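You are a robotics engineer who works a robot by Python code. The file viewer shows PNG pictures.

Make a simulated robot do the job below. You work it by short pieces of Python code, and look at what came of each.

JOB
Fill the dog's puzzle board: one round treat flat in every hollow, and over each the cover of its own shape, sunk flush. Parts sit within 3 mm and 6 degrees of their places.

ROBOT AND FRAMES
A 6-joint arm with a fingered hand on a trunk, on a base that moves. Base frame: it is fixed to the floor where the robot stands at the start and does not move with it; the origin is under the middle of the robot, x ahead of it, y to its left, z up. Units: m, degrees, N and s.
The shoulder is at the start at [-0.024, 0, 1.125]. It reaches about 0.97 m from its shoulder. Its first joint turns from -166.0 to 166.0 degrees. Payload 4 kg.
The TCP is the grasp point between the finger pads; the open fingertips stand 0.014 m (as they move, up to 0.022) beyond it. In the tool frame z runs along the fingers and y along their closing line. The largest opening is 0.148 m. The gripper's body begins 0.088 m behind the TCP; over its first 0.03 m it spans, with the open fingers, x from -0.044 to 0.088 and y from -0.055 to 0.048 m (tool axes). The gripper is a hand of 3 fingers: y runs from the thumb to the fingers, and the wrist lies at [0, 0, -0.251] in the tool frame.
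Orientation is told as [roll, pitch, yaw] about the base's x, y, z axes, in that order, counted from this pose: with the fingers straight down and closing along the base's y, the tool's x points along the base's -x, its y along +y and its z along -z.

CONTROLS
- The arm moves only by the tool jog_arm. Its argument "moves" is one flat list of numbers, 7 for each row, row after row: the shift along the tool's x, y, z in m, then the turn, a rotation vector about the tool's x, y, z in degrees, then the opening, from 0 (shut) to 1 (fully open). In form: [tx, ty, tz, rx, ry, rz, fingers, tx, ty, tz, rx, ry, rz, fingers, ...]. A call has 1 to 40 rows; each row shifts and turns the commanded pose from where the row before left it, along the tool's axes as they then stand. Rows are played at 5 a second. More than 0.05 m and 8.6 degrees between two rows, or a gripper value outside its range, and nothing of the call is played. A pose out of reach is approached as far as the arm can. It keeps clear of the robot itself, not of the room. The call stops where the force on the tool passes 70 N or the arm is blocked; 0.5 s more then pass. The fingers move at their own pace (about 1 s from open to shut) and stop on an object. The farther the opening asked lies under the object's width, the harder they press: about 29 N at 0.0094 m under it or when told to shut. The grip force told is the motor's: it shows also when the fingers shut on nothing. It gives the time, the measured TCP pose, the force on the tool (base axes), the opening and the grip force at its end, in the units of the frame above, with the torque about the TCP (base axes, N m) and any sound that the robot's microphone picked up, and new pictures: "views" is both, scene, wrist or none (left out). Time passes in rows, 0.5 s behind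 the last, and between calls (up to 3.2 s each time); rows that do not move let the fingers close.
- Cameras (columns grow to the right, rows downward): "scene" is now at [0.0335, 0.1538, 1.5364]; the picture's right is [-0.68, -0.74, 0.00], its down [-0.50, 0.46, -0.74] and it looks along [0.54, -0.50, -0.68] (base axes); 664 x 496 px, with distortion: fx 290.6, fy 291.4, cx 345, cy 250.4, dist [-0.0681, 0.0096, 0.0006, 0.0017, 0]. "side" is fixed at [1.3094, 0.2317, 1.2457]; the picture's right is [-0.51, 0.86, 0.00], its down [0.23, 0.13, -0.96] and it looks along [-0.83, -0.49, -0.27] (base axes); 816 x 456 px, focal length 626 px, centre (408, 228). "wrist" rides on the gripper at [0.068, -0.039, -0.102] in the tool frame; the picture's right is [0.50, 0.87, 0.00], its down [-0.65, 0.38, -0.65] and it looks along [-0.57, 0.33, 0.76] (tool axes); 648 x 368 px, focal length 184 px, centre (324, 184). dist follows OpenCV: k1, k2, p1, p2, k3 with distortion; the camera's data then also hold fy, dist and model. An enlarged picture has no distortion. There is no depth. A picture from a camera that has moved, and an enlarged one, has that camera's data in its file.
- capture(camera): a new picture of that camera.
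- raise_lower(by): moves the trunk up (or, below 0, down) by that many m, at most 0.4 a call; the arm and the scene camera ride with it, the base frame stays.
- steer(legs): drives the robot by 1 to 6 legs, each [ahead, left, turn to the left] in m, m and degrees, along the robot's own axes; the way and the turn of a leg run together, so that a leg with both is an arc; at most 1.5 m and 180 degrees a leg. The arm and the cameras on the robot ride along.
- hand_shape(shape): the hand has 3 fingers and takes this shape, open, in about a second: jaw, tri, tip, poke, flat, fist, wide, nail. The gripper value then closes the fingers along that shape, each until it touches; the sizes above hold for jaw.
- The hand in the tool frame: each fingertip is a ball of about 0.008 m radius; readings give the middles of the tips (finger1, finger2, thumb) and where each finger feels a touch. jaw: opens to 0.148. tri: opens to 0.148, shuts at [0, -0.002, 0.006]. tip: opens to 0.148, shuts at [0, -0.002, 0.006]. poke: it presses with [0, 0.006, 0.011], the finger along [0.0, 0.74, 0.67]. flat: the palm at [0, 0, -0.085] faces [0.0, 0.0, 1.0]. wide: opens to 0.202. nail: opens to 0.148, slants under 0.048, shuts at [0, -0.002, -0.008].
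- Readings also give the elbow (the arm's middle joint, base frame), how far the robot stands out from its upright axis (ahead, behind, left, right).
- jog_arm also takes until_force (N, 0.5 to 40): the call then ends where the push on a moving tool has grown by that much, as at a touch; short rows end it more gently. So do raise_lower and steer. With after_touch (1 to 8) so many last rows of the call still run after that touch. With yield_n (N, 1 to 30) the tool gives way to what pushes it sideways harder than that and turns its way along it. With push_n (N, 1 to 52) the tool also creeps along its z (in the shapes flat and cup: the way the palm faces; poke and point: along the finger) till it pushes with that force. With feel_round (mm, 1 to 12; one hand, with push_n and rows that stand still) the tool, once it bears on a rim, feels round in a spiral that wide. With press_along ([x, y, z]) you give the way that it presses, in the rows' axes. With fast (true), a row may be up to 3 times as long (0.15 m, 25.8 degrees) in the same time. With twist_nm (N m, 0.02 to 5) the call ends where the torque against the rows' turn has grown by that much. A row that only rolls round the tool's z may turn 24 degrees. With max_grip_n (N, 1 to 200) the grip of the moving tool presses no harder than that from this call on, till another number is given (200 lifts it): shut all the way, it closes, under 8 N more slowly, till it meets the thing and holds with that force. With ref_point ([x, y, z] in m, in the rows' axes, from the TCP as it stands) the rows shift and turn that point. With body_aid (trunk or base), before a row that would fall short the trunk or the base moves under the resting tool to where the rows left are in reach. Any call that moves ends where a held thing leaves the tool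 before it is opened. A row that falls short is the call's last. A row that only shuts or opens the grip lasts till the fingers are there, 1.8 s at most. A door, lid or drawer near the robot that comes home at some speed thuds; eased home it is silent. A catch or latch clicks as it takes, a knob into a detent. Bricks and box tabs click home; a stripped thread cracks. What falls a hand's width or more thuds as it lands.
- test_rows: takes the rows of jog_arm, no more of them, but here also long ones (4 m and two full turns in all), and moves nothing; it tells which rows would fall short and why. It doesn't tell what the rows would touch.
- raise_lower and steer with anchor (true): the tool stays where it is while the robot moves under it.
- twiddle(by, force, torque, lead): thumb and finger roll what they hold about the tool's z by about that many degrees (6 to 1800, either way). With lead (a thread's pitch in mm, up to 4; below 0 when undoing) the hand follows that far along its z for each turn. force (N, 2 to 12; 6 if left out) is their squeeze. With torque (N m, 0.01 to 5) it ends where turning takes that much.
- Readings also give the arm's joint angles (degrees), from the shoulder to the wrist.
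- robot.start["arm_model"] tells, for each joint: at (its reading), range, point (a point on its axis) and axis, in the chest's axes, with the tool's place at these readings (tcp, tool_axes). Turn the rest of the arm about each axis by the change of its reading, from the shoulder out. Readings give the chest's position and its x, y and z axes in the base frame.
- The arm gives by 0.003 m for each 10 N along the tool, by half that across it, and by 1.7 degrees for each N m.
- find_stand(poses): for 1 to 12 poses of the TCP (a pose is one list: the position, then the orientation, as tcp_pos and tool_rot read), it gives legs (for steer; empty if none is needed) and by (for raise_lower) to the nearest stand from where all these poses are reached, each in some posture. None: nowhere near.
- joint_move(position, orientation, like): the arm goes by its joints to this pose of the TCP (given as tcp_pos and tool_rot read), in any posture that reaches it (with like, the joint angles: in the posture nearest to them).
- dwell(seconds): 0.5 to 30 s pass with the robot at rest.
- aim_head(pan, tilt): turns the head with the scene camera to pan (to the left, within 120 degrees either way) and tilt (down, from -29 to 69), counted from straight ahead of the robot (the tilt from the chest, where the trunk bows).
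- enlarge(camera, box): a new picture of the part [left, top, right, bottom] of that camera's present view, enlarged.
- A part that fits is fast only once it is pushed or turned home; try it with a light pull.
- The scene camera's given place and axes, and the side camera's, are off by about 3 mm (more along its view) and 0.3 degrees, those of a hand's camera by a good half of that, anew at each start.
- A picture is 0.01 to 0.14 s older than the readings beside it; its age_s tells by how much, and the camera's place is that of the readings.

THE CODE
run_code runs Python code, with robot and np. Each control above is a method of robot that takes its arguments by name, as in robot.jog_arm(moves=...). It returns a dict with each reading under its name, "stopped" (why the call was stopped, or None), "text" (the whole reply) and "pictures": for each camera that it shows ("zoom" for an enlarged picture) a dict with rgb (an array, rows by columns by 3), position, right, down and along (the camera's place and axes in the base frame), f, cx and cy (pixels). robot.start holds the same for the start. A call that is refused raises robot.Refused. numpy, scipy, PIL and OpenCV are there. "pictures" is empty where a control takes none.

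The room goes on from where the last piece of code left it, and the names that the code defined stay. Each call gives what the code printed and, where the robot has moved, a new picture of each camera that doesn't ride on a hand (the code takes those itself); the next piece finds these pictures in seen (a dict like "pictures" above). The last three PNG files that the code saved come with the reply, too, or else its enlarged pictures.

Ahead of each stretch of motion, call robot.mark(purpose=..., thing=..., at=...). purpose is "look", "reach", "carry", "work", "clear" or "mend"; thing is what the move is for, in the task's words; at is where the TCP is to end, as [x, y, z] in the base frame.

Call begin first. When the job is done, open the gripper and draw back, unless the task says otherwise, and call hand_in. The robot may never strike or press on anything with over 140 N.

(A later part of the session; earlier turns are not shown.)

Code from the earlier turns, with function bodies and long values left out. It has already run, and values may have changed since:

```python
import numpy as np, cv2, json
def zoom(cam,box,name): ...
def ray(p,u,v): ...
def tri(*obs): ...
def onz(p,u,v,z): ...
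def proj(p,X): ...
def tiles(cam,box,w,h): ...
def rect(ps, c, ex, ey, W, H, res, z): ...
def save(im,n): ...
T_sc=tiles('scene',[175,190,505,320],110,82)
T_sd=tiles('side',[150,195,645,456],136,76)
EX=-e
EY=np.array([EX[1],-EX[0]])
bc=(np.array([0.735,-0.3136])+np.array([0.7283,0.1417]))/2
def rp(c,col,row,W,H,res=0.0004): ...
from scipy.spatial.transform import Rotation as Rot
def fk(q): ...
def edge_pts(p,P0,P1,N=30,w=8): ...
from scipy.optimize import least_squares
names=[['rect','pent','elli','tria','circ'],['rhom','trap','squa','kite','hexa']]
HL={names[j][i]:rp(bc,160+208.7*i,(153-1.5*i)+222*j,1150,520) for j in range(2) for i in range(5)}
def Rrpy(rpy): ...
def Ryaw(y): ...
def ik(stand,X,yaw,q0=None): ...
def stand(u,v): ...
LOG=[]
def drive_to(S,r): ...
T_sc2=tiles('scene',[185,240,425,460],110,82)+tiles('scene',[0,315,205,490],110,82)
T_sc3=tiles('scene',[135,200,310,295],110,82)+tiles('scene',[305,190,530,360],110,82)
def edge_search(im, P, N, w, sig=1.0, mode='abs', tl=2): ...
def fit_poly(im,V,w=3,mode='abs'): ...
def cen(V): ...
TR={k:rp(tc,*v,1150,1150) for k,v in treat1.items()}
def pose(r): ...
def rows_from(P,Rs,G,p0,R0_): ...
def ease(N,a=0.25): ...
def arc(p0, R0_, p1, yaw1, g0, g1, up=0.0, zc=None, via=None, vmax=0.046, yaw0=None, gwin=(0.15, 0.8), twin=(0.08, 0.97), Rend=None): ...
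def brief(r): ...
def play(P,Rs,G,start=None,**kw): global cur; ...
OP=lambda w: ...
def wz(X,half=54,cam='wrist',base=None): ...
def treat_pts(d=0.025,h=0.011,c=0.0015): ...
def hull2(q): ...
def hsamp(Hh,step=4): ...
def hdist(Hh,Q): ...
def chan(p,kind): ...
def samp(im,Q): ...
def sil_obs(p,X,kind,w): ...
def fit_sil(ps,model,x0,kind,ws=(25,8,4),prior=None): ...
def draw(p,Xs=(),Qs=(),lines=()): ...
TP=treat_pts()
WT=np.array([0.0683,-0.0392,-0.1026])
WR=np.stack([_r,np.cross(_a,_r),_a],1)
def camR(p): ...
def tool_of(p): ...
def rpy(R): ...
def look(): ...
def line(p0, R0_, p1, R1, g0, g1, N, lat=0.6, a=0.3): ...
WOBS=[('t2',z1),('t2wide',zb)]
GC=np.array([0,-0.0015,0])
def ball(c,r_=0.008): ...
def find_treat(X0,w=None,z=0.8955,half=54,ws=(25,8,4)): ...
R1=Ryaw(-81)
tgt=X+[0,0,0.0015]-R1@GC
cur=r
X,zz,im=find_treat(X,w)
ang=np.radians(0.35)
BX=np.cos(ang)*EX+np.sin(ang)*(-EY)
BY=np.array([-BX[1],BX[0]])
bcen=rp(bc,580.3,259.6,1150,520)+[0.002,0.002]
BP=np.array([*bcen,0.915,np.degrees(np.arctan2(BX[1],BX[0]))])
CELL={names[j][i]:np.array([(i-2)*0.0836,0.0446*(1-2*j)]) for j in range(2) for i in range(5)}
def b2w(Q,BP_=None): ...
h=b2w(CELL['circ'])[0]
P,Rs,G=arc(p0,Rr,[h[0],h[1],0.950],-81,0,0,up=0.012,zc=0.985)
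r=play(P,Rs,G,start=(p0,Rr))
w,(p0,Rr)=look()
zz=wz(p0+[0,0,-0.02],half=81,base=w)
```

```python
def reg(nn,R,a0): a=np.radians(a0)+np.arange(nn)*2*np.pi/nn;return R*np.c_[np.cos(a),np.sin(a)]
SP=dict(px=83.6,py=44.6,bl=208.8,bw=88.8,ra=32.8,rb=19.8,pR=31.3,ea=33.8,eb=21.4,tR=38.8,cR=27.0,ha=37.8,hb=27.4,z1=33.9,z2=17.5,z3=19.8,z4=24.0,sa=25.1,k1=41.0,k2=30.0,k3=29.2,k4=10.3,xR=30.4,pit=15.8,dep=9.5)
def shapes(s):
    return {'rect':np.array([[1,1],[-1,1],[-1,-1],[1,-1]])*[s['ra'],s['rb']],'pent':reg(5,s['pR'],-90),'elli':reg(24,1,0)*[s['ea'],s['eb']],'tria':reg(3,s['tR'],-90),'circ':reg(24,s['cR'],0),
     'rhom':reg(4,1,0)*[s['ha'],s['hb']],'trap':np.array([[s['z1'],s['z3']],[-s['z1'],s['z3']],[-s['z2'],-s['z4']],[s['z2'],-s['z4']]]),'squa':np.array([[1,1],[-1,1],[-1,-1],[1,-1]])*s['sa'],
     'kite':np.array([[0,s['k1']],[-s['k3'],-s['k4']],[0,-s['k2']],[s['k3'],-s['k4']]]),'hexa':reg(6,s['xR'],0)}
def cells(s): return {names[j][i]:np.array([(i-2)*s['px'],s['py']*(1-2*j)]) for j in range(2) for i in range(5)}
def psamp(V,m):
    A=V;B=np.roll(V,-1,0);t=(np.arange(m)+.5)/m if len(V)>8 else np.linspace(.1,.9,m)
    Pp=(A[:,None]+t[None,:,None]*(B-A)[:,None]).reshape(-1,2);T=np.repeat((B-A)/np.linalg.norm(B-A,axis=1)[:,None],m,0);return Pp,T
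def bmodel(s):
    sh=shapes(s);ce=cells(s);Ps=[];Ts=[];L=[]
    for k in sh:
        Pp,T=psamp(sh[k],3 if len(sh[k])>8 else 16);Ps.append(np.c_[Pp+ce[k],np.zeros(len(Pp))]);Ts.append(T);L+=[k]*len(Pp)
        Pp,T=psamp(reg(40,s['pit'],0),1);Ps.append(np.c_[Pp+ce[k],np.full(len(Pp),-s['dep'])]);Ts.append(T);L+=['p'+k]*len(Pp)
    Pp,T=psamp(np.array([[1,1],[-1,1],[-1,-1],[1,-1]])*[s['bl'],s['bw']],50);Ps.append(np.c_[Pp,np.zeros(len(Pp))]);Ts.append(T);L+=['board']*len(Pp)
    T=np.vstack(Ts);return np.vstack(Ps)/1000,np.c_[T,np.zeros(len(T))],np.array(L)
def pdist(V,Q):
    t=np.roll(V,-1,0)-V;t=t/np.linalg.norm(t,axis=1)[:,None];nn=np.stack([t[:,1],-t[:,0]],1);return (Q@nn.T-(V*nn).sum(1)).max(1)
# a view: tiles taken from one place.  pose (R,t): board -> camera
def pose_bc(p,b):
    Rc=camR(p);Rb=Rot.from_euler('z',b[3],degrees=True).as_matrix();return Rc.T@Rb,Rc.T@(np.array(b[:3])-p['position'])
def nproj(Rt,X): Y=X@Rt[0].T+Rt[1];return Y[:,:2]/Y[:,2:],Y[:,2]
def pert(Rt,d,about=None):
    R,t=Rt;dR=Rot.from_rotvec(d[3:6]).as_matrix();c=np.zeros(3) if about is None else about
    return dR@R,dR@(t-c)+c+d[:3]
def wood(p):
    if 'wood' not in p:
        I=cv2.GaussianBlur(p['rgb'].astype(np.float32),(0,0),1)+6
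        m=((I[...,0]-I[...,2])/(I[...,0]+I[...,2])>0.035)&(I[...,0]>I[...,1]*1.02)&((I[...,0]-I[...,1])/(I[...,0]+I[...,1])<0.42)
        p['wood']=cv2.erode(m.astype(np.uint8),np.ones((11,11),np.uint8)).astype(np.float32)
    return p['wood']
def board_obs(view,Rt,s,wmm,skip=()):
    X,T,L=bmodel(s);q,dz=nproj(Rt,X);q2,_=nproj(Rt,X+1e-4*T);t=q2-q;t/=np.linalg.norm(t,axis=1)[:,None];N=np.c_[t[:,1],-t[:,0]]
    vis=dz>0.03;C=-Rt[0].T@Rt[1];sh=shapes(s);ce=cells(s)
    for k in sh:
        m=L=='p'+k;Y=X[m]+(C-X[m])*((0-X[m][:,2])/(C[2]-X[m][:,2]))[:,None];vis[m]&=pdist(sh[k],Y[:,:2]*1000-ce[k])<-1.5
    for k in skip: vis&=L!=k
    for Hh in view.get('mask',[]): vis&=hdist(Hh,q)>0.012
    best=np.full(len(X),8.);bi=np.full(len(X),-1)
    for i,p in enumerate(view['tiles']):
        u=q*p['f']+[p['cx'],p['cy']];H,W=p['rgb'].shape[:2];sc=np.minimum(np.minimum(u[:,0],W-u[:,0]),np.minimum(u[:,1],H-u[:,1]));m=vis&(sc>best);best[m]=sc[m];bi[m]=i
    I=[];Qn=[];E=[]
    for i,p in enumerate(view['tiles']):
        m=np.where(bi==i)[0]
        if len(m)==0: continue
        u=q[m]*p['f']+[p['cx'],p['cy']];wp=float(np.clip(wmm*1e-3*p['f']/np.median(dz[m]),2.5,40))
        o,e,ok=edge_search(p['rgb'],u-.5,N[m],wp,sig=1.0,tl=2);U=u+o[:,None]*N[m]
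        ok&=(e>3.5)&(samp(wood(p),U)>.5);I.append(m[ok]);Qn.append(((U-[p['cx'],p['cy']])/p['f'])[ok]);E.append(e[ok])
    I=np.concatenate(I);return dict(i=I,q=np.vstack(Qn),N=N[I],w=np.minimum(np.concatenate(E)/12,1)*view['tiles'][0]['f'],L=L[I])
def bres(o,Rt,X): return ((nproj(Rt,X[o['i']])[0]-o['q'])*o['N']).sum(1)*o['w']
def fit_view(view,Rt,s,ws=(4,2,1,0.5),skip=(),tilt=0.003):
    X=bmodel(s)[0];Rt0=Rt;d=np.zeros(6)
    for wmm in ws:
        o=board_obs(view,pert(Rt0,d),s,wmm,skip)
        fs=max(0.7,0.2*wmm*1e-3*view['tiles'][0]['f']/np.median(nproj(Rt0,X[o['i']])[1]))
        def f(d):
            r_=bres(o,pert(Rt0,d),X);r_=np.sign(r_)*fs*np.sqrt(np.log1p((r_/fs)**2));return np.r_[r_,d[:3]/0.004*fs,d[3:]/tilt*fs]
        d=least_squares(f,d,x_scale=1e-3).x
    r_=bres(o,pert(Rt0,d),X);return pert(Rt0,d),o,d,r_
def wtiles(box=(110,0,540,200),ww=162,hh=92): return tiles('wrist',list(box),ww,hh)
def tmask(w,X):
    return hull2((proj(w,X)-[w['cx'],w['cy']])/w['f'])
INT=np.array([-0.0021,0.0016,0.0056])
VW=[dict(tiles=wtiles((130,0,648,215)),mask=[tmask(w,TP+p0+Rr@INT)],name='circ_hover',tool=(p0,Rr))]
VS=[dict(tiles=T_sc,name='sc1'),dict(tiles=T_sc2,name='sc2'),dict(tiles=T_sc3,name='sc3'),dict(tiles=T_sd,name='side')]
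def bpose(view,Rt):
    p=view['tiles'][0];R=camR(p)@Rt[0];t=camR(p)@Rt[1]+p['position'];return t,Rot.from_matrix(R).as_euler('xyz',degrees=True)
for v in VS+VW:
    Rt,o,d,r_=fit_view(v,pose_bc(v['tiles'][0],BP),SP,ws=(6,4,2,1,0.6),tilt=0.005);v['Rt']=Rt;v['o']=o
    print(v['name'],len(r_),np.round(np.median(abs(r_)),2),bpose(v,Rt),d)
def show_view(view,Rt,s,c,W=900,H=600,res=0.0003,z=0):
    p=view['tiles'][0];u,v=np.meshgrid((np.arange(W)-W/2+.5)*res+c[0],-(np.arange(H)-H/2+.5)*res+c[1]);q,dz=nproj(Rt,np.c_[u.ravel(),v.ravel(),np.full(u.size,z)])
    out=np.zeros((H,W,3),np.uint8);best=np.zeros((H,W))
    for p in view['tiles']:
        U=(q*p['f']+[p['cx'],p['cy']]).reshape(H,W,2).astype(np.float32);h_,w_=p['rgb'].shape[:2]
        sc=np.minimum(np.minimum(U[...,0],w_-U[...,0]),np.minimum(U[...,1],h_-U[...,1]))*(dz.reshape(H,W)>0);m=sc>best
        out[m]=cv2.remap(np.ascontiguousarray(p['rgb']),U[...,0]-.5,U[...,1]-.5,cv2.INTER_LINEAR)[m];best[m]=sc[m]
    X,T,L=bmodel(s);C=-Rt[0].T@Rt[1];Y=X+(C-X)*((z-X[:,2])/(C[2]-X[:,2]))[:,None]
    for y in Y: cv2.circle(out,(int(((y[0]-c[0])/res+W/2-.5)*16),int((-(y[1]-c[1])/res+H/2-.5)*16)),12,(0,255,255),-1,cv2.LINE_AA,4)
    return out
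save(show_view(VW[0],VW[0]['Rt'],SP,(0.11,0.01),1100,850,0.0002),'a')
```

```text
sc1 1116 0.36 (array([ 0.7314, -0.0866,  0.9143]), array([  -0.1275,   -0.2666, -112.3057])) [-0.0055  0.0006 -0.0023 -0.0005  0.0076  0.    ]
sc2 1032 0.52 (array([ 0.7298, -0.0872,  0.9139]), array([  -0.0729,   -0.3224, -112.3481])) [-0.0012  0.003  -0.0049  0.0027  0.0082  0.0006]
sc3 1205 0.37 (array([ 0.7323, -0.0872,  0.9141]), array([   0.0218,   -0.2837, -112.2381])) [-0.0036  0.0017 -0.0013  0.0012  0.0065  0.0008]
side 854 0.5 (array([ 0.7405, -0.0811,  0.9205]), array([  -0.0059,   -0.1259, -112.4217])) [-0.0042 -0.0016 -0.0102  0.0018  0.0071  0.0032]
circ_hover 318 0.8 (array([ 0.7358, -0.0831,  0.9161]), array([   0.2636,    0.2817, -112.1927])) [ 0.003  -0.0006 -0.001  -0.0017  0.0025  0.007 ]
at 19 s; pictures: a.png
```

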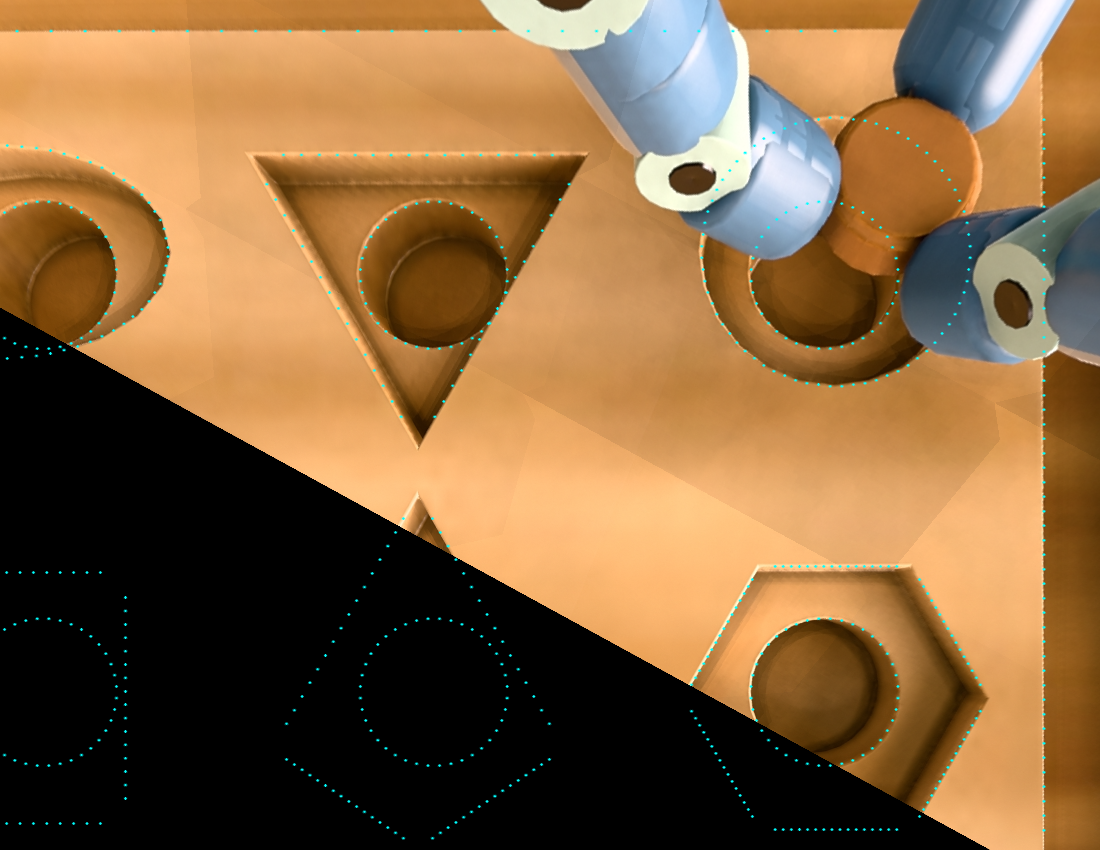

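```python
def joint(views,s,its=((1.0),(0.6),(0.5))):
    keys=[k for k in s if k!='px']
    for wmm in its:
        for v in views: v['o']=board_obs(v,v['Rt'],s,wmm)
        R0s=[v['Rt'] for v in views];x0=np.r_[[s[k] for k in keys],np.zeros(6*len(views))]
        def f(x):
            X=bmodel({**s,**dict(zip(keys,x))})[0];out=[]
            for i,v in enumerate(views):
                d=x[len(keys)+6*i:len(keys)+6*i+6]*1e-3;r_=bres(v['o'],pert(R0s[i],d),X);out+=[np.sign(r_)*.7*np.sqrt(np.log1p((r_/.7)**2)),d/0.01]
            return np.concatenate(out)
        x=least_squares(f,x0,max_nfev=12).x
        s={**s,**dict(zip(keys,map(float,x)))}
        for i,v in enumerate(views): v['Rt']=pert(R0s[i],x[len(keys)+6*i:len(keys)+6*i+6]*1e-3)
    return s
SP=joint(VS+VW,SP);print({k:round(v,2) for k,v in SP.items()})
X=bmodel(SP)[0]
for v in VS+VW:
    r_=bres(v['o'],v['Rt'],X);print(v['name'],len(r_),np.round(np.median(abs(r_)),2),bpose(v,v['Rt']))
v=VW[0];t,e=bpose(v,v['Rt']);Rb=Rot.from_euler('xyz',e,degrees=True).as_matrix()
hc=t+Rb@np.r_[cells(SP)['circ']/1000,0];print('hollow',hc,'in tool',Rr.T@(hc-p0))
save(np.vstack([show_view(VS[3],VS[3]['Rt'],SP,(0,0),1100,480,0.0004),show_view(VS[2],VS[2]['Rt'],SP,(0,0),1100,480,0.0004)]),'a')
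```

```text
{'px': 83.6, 'py': 44.85, 'bl': 208.81, 'bw': 89.22, 'ra': 32.91, 'rb': 20.08, 'pR': 31.58, 'ea': 33.79, 'eb': 21.35, 'tR': 39.17, 'cR': 26.93, 'ha': 37.83, 'hb': 27.34, 'z1': 34.18, 'z2': 17.71, 'z3': 20.55, 'z4': 22.99, 'sa': 25.01, 'k1': 40.67, 'k2': 30.19, 'k3': 29.51, 'k4': 10.02, 'xR': 30.58, 'pit': 15.8, 'dep': 8.99}
sc1 1140 0.29 (array([ 0.7314, -0.0866,  0.9142]), array([  -0.3375,   -0.2502, -112.2613]))
sc2 1070 0.34 (array([ 0.7303, -0.0872,  0.9131]), array([  -0.3032,   -0.1744, -112.2438]))
sc3 1225 0.27 (array([ 0.7328, -0.0873,  0.9134]), array([  -0.2146,   -0.153 , -112.1431]))
side 1010 0.45 (array([ 0.7392, -0.0818,  0.9197]), array([   0.0727,   -0.2281, -112.3222]))
circ_hover 311 0.35 (array([ 0.7356, -0.083 ,  0.9157]), array([   0.2562,    0.2275, -112.114 ]))
hollow [ 0.7143 -0.2548  0.9153] in tool [0.0009 0.0052 0.0335]
at 19 s; pictures: a.png
```

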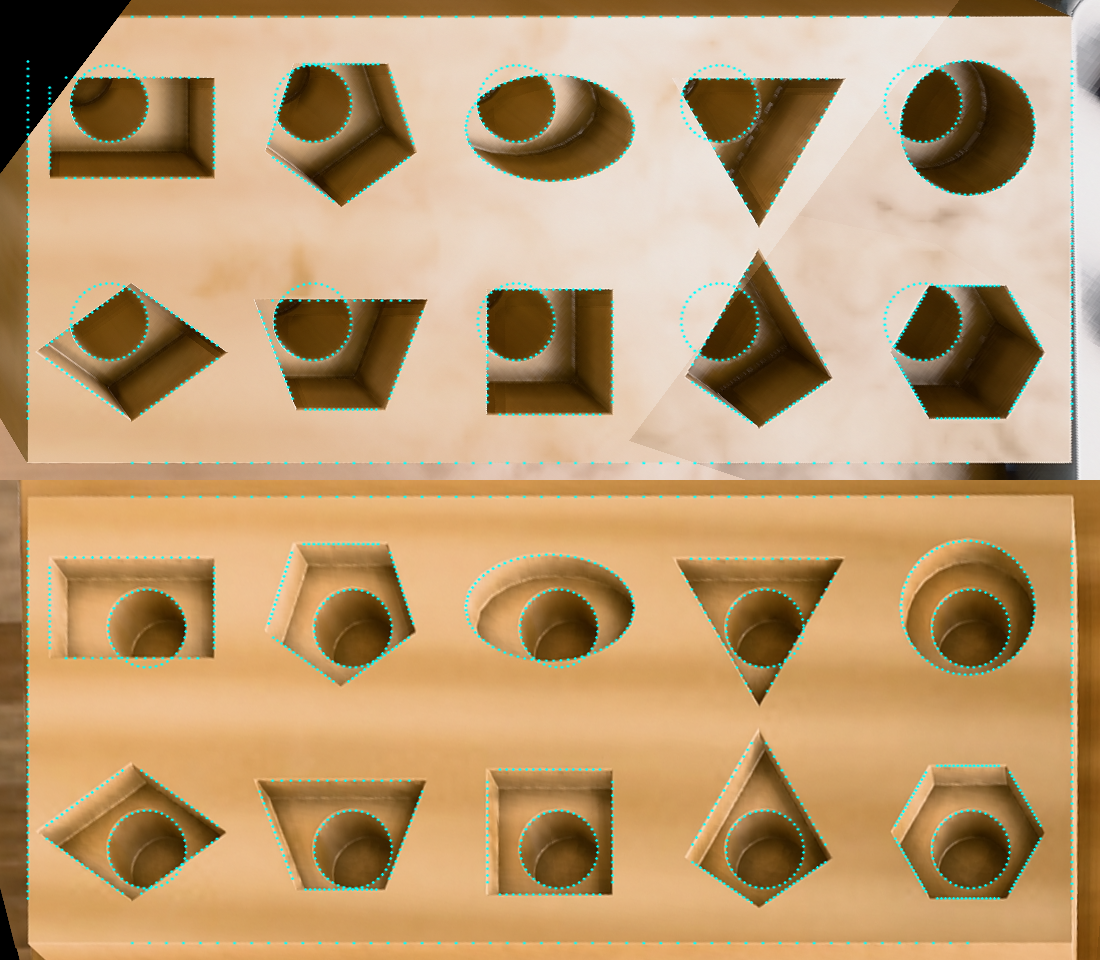

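```python
k_=84/83.6;SP={k:v*k_ for k,v in SP.items()}
for v in VS+VW: v['Rt']=(v['Rt'][0],v['Rt'][1]*k_)
def best_tile(T,X): 
    return max(T,key=lambda p:min(*(proj(p,X)),*(np.array(p['rgb'].shape[1::-1])-proj(p,X))))
for nm,T,zt_ in (('sc3',T_sc3,0.8935),('sc2',T_sc2,0.8935),('side',T_sd,0.9)):
    out=[]
    for k in ('t3','t4','t5','t6','t7','t8'):
        p=best_tile(T,np.r_[TR[k],0.897]);X0=onz(p,*proj(p,np.r_[TR[k],0.897]),zt_)
        try:
            x,_,_=fit_sil(p,lambda x:TP+[x[0],x[1],zt_],X0[:2],'treat',ws=(14,5))
            x,Qs,s=fit_sil(p,lambda x:treat_pts(x[2],x[3])+[x[0],x[1],zt_],[*x,0.025,0.011],'treat',ws=(3,3));out.append([x[2]*1e3,x[3]*1e3,np.std(s.fun),len(s.fun)])
        except Exception as e: print(e)
    print(nm,np.round(out,2).tolist())
for nm,zz in WOBS:
    if nm in('t2b','t1','t2'):
        X0=np.r_[{'t2b':[0.498,-0.6395],'t1':[0.534,-0.7137],'t2':[0.480,-0.7029]}[nm],0.8955]
        x,_,_=fit_sil(zz,lambda x:TP+x,X0,'treat')
        x,Qs,s=fit_sil(zz,lambda x:treat_pts(0.025,x[3],x[4])+x[:3],[*x,0.011,0.0015],'treat',ws=(3,3));print(nm,x,np.std(s.fun))
```

```text
sc3 [[24.85, 11.02, 0.29, 60.0], [24.9, 10.7, 0.29, 64.0], [24.86, 10.83, 0.33, 66.0], [24.75, 11.2, 0.25, 74.0], [24.7, 11.14, 0.2, 59.0], [24.98, 10.87, 0.37, 66.0]]
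sc2 [[24.79, 11.01, 0.21, 56.0], [24.75, 10.86, 0.35, 68.0], [24.82, 10.84, 0.33, 70.0], [24.79, 11.04, 0.21, 83.0], [24.71, 11.26, 0.28, 57.0], [24.89, 11.06, 0.38, 62.0]]
side [[24.78, 11.1, 0.41, 81.0], [24.78, 11.13, 0.33, 83.0], [24.73, 11.06, 0.28, 78.0], [24.8, 11.0, 0.52, 79.0], [24.72, 11.13, 0.36, 70.0], [24.67, 11.53, 0.43, 68.0]]
t2 [ 0.4797 -0.7025  0.9097  0.0393  0.016 ] 0.49146970700882964
t2b [ 0.4985 -0.6394  0.9093  0.0369  0.0144] 0.4989421309957614
t1 [ 0.5342 -0.7137  0.8966  0.0108  0.0014] 0.47160366363465456
t2b [ 0.4966 -0.6393  0.8929  0.008   0.    ] 0.3400087825320678
t2b [ 0.4976 -0.6399  0.8939  0.0081  0.    ] 0.38471991839393677
at 19 s; pictures: none, as the robot has not moved
```

```python
TP=treat_pts(0.0248)
INT=np.array([-0.0015,0.0013,0.0047])
def hollow_in_tool(view,k):
    R,t=view['Rt'];return WR@(R@np.r_[cells(SP)[k]/1000,0]+t)+WT
ht=hollow_in_tool(VW[0],'circ');print(ht)
d=ht-(INT+[0,0,0.011])+[0,0,0.001];tgt=p0+Rr@d;print(tgt)
P,Rs,G=line(p0,Rr,tgt,Rr,0,0,4,lat=0.7)
r=play(P,Rs,G,start=(p0,Rr))
w,(p0,Rr)=look();print(p0,rpy(Rr))
def board_view(w,name,mask=(),box=(130,0,648,215),skip=()):
    v=dict(tiles=wtiles(box),mask=list(mask),name=name,tool=tool_of(w))
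    v['Rt'],v['o'],d,r_=fit_view(v,pose_bc(w,BP),SP,ws=(4,2,1,0.5),tilt=0.004,skip=skip);VW.append(v)
    print(name,'n',len(r_),'med',np.round(np.median(abs(r_)),2),bpose(v,v['Rt']));return v
BP=np.array([0.7358,-0.0824,0.9151,-112.15])
v=board_view(w,'circ_low',[tmask(w,TP+p0+Rr@INT)]);print('hollow',hollow_in_tool(v,'circ'))
X,zz,im=find_treat(p0+Rr@INT,w,z=(p0+Rr@INT)[2],ws=(5,3));print('treat in tool',Rr.T@(X-p0));save(im,'a')
zoom('side',[270,270,370,326],'b')
```

```text
[0.0006 0.0054 0.0342]
[ 0.713  -0.2539  0.9293]
{'t': 20.6, 'stopped': None, 'tcp_pos': [0.7155, -0.2539, 0.9301], 'tool_rot': [0.1, 0.1, -80.9], 'wrist_force': [0.6, -0.5, -0.3], 'opening': 0.02, 'finger_force': 5.8} tips [[0.0159, 0.0077, 0.0063], [-0.0163, 0.0091, 0.0056], [-0.0004, -0.018, 0.0062]] q [-22.3, 54.3, 0.0, 50.1, -3.0, 68.5, -5.8] chest [0.0049, -0.267, 1.1299]
   extra {'touch': [[0.0119, 0.0046, 0.0061], [-0.0102, 0.0061, 0.0053], [0.0, -0.0125, 0.0052]], "joints allow a turn about the tool's z of": [170.0, -160.0]}
   err mm [ 2.5 -0.   0.8] rows 4
[ 0.7147 -0.2558  0.9301] [ -0.022    0.1343 -81.0958]
circ_low n 293 med 0.48 (array([ 0.7363, -0.084 ,  0.9154]), array([   0.2546,    0.0689, -112.2217]))
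hollow [-0.0008 -0.0003  0.0147]
treat [ 0.7159 -0.257 ] sd 1.19 n 40 free z [ 0.7156 -0.2569  0.9257] 1.34
treat in tool [-0.0013  0.0007  0.0045]
at 21 s; pictures: scene, side, a.png, b.png
```

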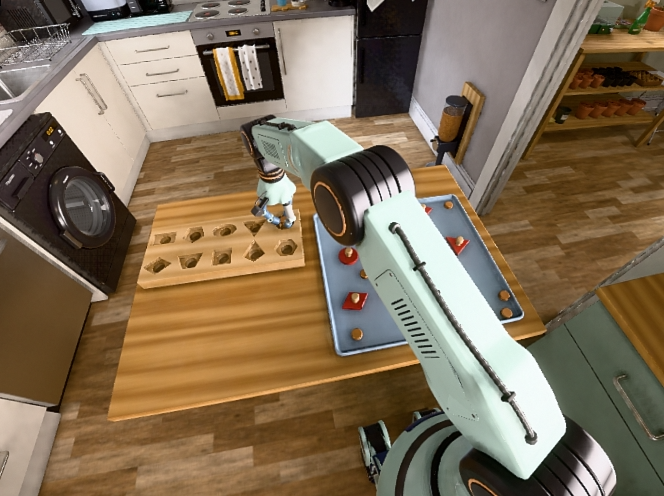

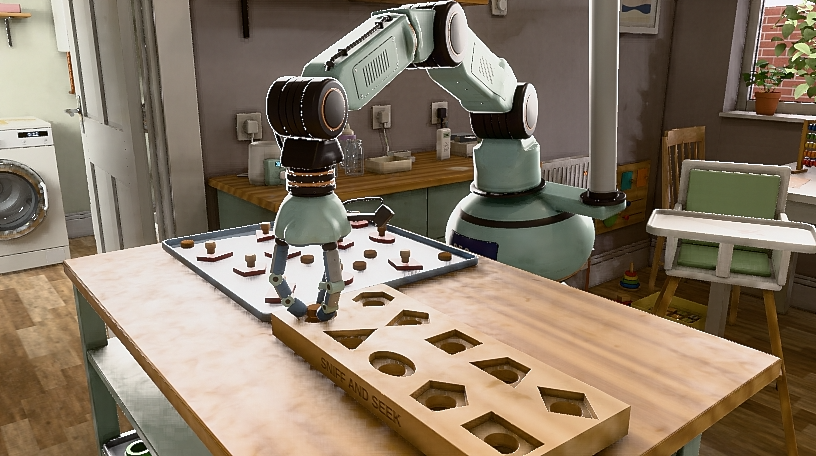

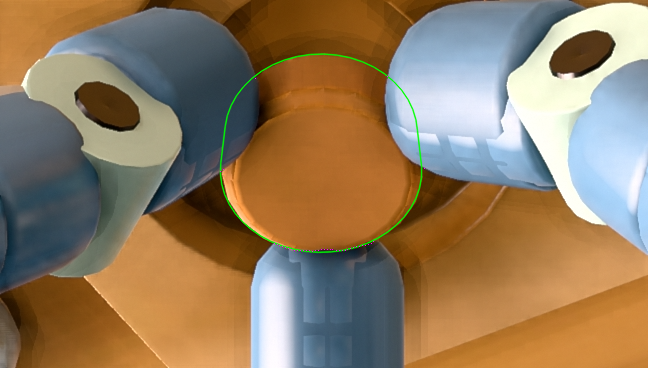

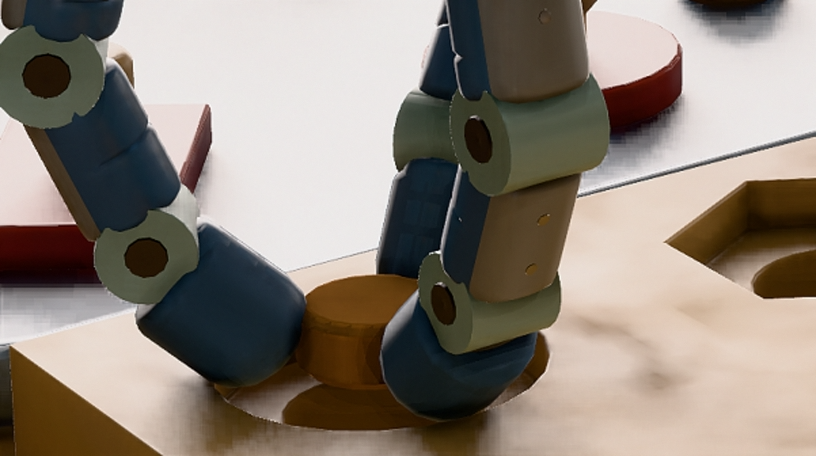

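```python
robot.mark(purpose='clear',thing='treat',at=[float(v) for v in p0])
r=robot.jog_arm(moves=[0.0003,-0.0006,0,0,0,0,OP(0.030)]);cur=r;LOG.append(r);brief(r)
w,(p0,Rr)=look();print(p0,rpy(Rr))
save(wz(p0+[0,0,-0.025],half=65,base=w)['rgb'],'a');zoom('side',[270,280,370,336],'b')
```

```text
{'t': 21.5, 'stopped': None, 'tcp_pos': [0.7151, -0.2536, 0.9302], 'tool_rot': [0.1, 0.1, -80.9], 'wrist_force': [0.6, -1.0, 0.2], 'opening': 0.0286, 'finger_force': 0.0} tips [[0.02, 0.0109, 0.0054], [-0.0199, 0.0109, 0.0067], [-0.0006, -0.0226, 0.0067]] q [-22.3, 54.2, 0.0, 50.4, -3.0, 68.4, -5.8] chest [0.005, -0.267, 1.1299]
   extra {"joints allow a turn about the tool's z of": [170.0, -160.0]}
[ 0.7144 -0.2555  0.9301] [ -0.0081   0.129  -81.0932]
at 22 s; pictures: scene, side, a.png, b.png
```

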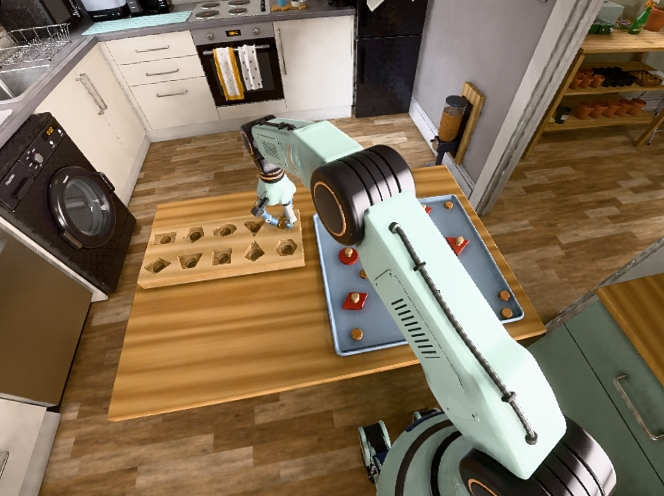

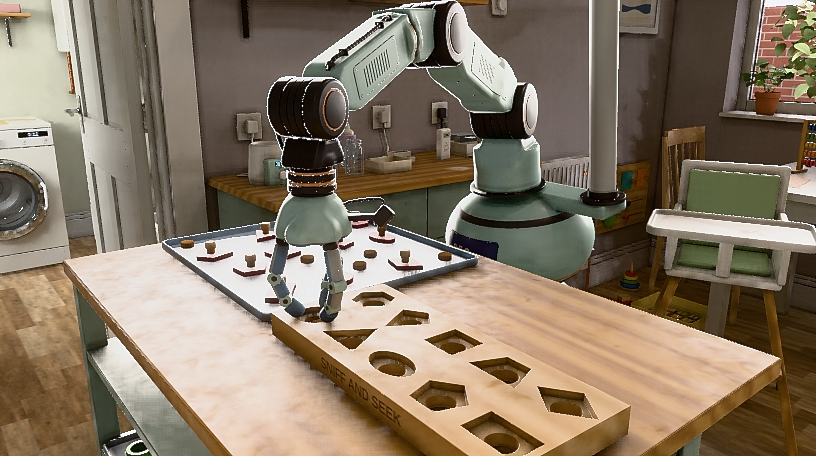

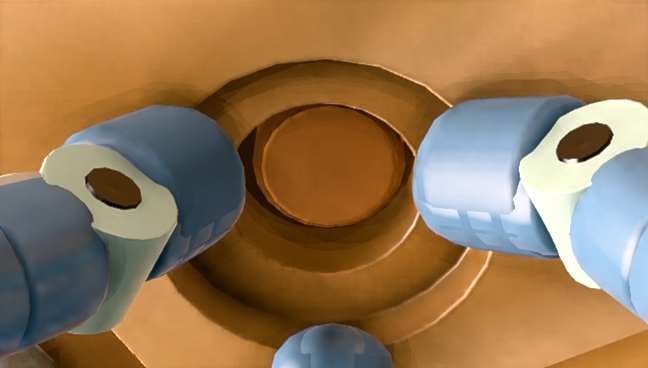

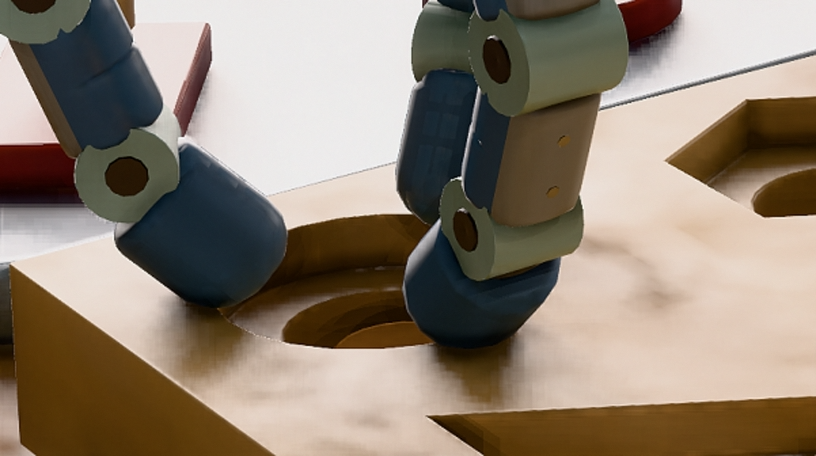

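```python
def seat_view(w,k,name,mask=()):
    v=board_view(w,name,mask)
    c=np.r_[cells(SP)[k]/1000,-0.012];R,t=v['Rt'];Xw=camR(w)@(R@c+t)+w['position']
    zz=wz(Xw,half=54,base=w);v2=dict(tiles=[zz])
    # top face (r 10.9) of the treat: fit x,y,z from its edge
    a=np.linspace(0,2*np.pi,72,endpoint=False);C=np.c_[np.cos(a),np.sin(a),0*a]
    def pr(X): return nproj(v['Rt'],X)[0]*zz['f']+[zz['cx'],zz['cy']]
    best=None;g=cv2.GaussianBlur(zz['rgb'].astype(np.float32).mean(-1),(0,0),1.2);gx=cv2.Sobel(g,cv2.CV_32F,1,0);gy=cv2.Sobel(g,cv2.CV_32F,0,1)
    for dx in np.arange(-4,4.01,.2):
        for dy in np.arange(-4,4.01,.2):
            o=c+[dx*1e-3,dy*1e-3,0];sc=0
            for rr,dz in ((0.0109,0),(0.0124,-0.0015)):
                q=pr(o+C*rr+[0,0,dz]);T=np.roll(q,-1,0)-np.roll(q,1,0);T/=np.linalg.norm(T,axis=1)[:,None]
                sc+=np.minimum(np.abs(samp(gx,q)*T[:,1]-samp(gy,q)*T[:,0]),25).mean()
            if best is None or sc>best[0]: best=(sc,dx,dy,o)
    im=zz['rgb'].copy()
    for X,col in ((best[3]+C*0.0109,(0,255,0)),(best[3]+C*0.0124-[0,0,.0015],(0,255,0)),(c+[0,0,0.003]+C*0.0159,(0,255,255))):
        for q in pr(X): cv2.circle(im,(int((q[0]-.5)*16),int((q[1]-.5)*16)),14,col,-1,cv2.LINE_AA,4)
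    print('treat seat',k,'offset mm',np.round(best[1:3],1),'score',round(best[0],1));return im
im=seat_view(w,'circ','circ_rel');save(im,'a')
def aim_treat(X,R1,dz): return np.array(X)-R1@INT+[0,0,dz]
X1=np.array([0.5337,-0.7135,0.8965]);Y1=-91
tgt=aim_treat(X1,Ryaw(Y1),0.030);print(tgt)
robot.mark(purpose='reach',thing='treat',at=[tgt[0],tgt[1],0.902])
P,Rs,G=arc(p0,Rr,tgt,Y1,OP(0.030),OP(0.041),up=0.008,zc=0.975,gwin=(0.2,0.201))
print(np.round(P[:,2],3))
r=play(P,Rs,G,start=(p0,Rr))
w,(p0,Rr)=look();print(p0,rpy(Rr))
X,zz,im=find_treat(X1,w);print('treat in tool',Rr.T@(X-p0))
zb=wz(X,half=108,base=w);save(zb['rgb'],'b')
```

```text
circ_rel n 309 med 0.46 (array([ 0.7364, -0.0842,  0.9153]), array([   0.2393,    0.0579, -112.2138]))
treat seat circ offset mm [-2.  -2.2] score 42.6
[ 0.5324 -0.712   0.9312]
[0.94  0.951 0.957 0.961 0.964 0.965 0.965 0.964 0.963 0.96  0.955 0.948 0.939 0.931]
{'t': 24.7, 'stopped': None, 'tcp_pos': [0.5361, -0.7124, 0.9317], 'tool_rot': [-0.1, 0.1, -90.6], 'wrist_force': [-0.1, -0.4, -0.6], 'opening': 0.0398, 'finger_force': 0.1} tips [[0.0257, 0.0138, 0.0065], [-0.0247, 0.014, 0.0063], [-0.0003, -0.0275, 0.006]] q [21.4, 50.0, 0.0, 58.4, 3.1, 64.6, -41.9] chest [0.005, -0.267, 1.1299]
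   extra {"joints allow a turn about the tool's z of": [210.0, -130.0]}
   err mm [ 3.7 -0.4  0.5] rows 14
[ 0.5349 -0.7119  0.9309] [ -0.0752   0.1823 -90.7605]
treat [ 0.5332 -0.7136] sd 0.34 n 143 free z [ 0.5332 -0.7137  0.8953] 0.34
treat in tool [-0.0019 -0.0016  0.0356]
at 25 s; pictures: scene, side, a.png, b.png
```

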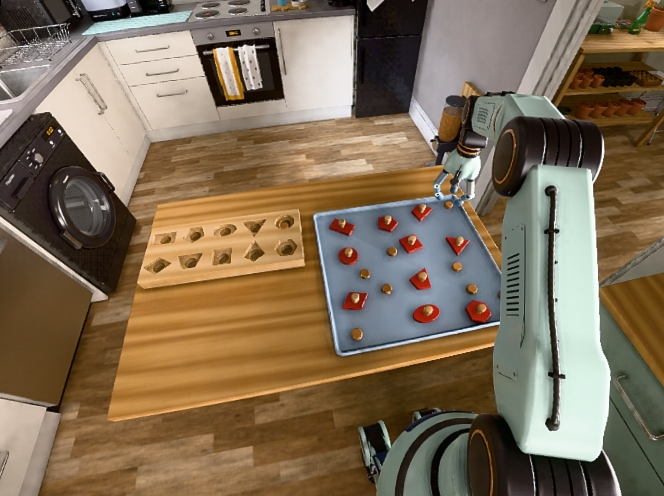

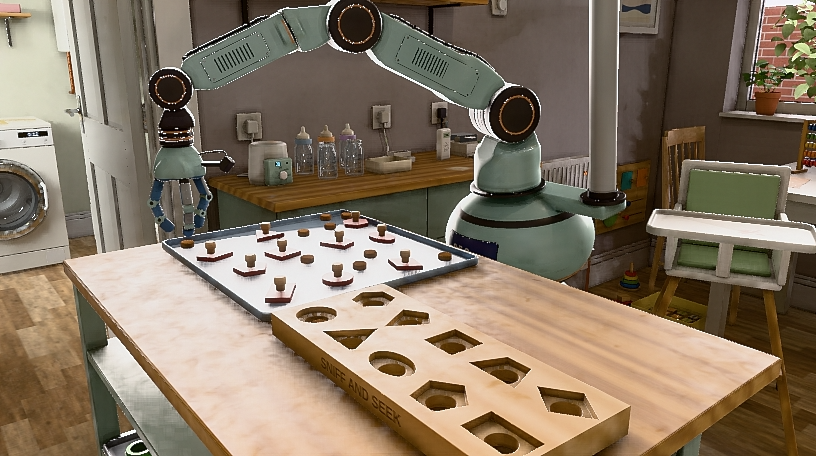

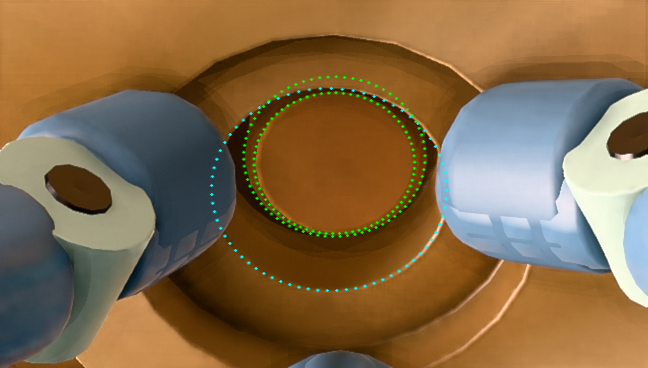

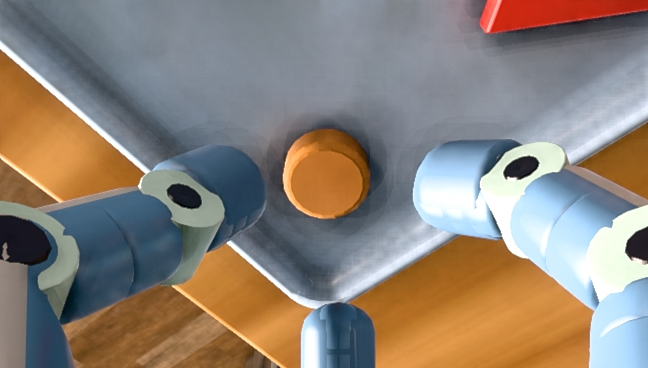

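```python
def vsample(view,Rt,X,what='gray'):
    q,dz=nproj(Rt,X);out=np.full(len(X),np.nan);best=np.full(len(X),3.)
    for p in view['tiles']:
        if 'g' not in p: p['g']=cv2.GaussianBlur(p['rgb'].astype(np.float32).mean(-1),(0,0),0.8)
        u=q*p['f']+[p['cx'],p['cy']];H,W=p['g'].shape;sc=np.minimum(np.minimum(u[:,0],W-u[:,0]),np.minimum(u[:,1],H-u[:,1]));m=(sc>best)&(dz>0)
        if m.any(): out[m]=samp(p['g'],u[m]);best[m]=sc[m]
    return out
# brightness down the far wall of the pits
for view,ks in ((VW[0],('tria','elli','hexa')),(VS[2],('circ','hexa','kite','squa'))):
    Rt=view['Rt'];C=-Rt[0].T@Rt[1]
    for k in ks:
        c=cells(SP)[k]/1000;a0=np.arctan2(c[1]-C[1],c[0]-C[0]);a=a0+np.radians(np.linspace(-35,35,30));zs=np.arange(-0.019,-0.028,-0.00025)
        pr=np.array([np.nanmean(vsample(view,Rt,np.c_[c[0]+0.0159*np.cos(a),c[1]+0.0159*np.sin(a),np.full(30,z)])) for z in zs])
        print(view['name'],k,'steepest drop at',zs[1:-1][np.argmin(pr[2:]-pr[:-2])],'peak',zs[np.argmax(pr-cv2.blur(pr[None],(9,1))[0])])
sv=dict(tiles=tiles('scene',[135,200,310,295],110,82),name='sc4');sv['Rt'],sv['o'],d,r_=fit_view(sv,VS[2]['Rt'],SP,ws=(2,1,.6))
c=cells(SP)['circ']/1000
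ims=[]
for view in (sv,VW[-1]):
    im=show_view(view,view['Rt'],SP,c,450,450,0.00012,z=-0.012);cv2.circle(im,(225,225),int(10.9/.12),(0,255,0),1,cv2.LINE_AA);ims.append(im)
save(np.hstack(ims),'a')
wdir=np.array([np.cos(np.radians(-111)),np.sin(np.radians(-111))]);wup=np.array([wdir[1],-wdir[0]])
im=rect([zb],X[:2],wdir,wup,700,700,0.00016,X[2]+0.0005)
for k in range(20,45,5):
    cv2.line(im,(350+int(k/.16),330),(350+int(k/.16),370),(255,0,0),1);cv2.line(im,(330,350-int(k/.16)),(370,350-int(k/.16)),(255,0,0),1)
save(im,'b')
```

```text
circ_hover tria steepest drop at -0.023750000000000004 peak -0.023000000000000003
circ_hover elli steepest drop at -0.023250000000000003 peak -0.022750000000000003
circ_hover hexa steepest drop at -0.023500000000000004 peak -0.019
sc3 circ steepest drop at -0.023500000000000004 peak -0.022750000000000003
sc3 hexa steepest drop at -0.023750000000000004 peak -0.023000000000000003
sc3 kite steepest drop at -0.023750000000000004 peak -0.023000000000000003
sc3 squa steepest drop at -0.023500000000000004 peak -0.022750000000000003
at 25 s; pictures: a.png, b.png
```

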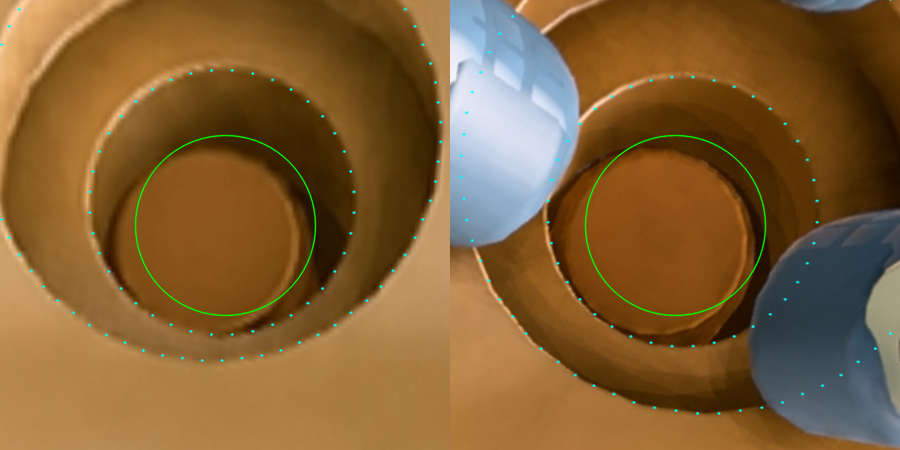

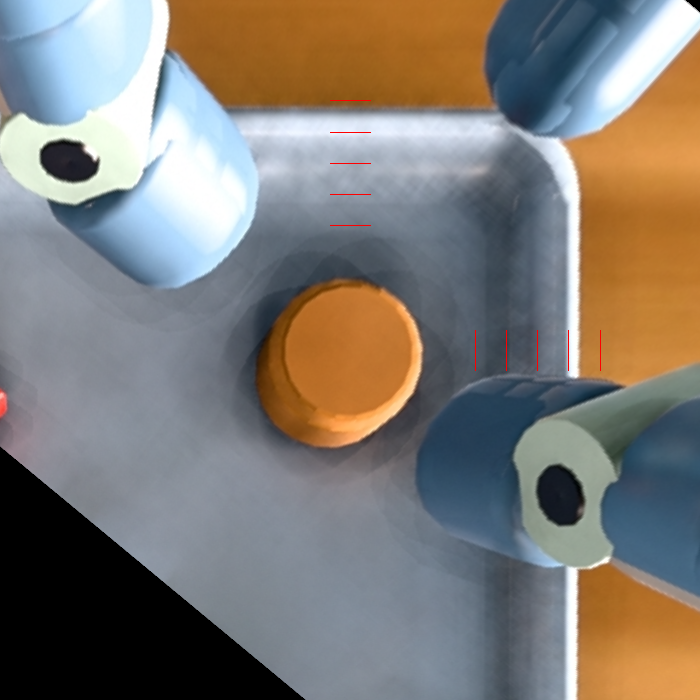

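```python
def descend_treat(X,yaw,off=(0,0),h=0.001,g=None,guard=None,N=None):
    global w,p0,Rr
    R1=Ryaw(yaw);tgt=np.array(X)-R1@(np.array([INT[0],INT[1],0.0043+h]))+[off[0],off[1],0]
    if N is None: N=7 if guard else 5
    P,Rs,G=line(p0,Rr,tgt,R1,g,g,N,lat=0.45,a=0 if guard else 0.3)
    r=play(P,Rs,G,start=(p0,Rr),**({'until_force':guard} if guard else {}))
    w,(p0,Rr)=look();X,zz,im=find_treat(X,w,ws=(15,6,4));print('treat in tool - INT',np.round((Rr.T@(X-p0)-INT)*1000,1))
    return X,im
a=np.radians(-64);off=-0.0041*np.array([np.cos(a),np.sin(a)])
X,im=descend_treat(X,-94,off,0.0013,OP(0.041),guard=2.0)
save(wz(X,half=81,base=w)['rgb'],'a');zoom('side',[140,210,230,260],'b')
```

```text
{'t': 26.4, 'stopped': None, 'tcp_pos': [0.5308, -0.7065, 0.9031], 'tool_rot': [0.2, -0.1, -93.9], 'wrist_force': [0.4, 0.0, -0.3], 'opening': 0.0398, 'finger_force': 0.2} tips [[0.0257, 0.0138, 0.0065], [-0.0247, 0.014, 0.0063], [-0.0003, -0.0275, 0.006]] q [21.2, 50.7, 0.0, 62.2, 3.2, 59.8, -38.7] chest [0.005, -0.267, 1.1299]
   extra {"joints allow a turn about the tool's z of": [210.0, -130.0]}
   err mm [0.6 1.9 2.2] rows 7
treat [ 0.5327 -0.7144] sd 0.77 n 147 free z [ 0.5326 -0.7143  0.8956] 0.62
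treat in tool - INT [-4.1  2.2  0.9]
at 26 s; pictures: scene, side, a.png, b.png
```

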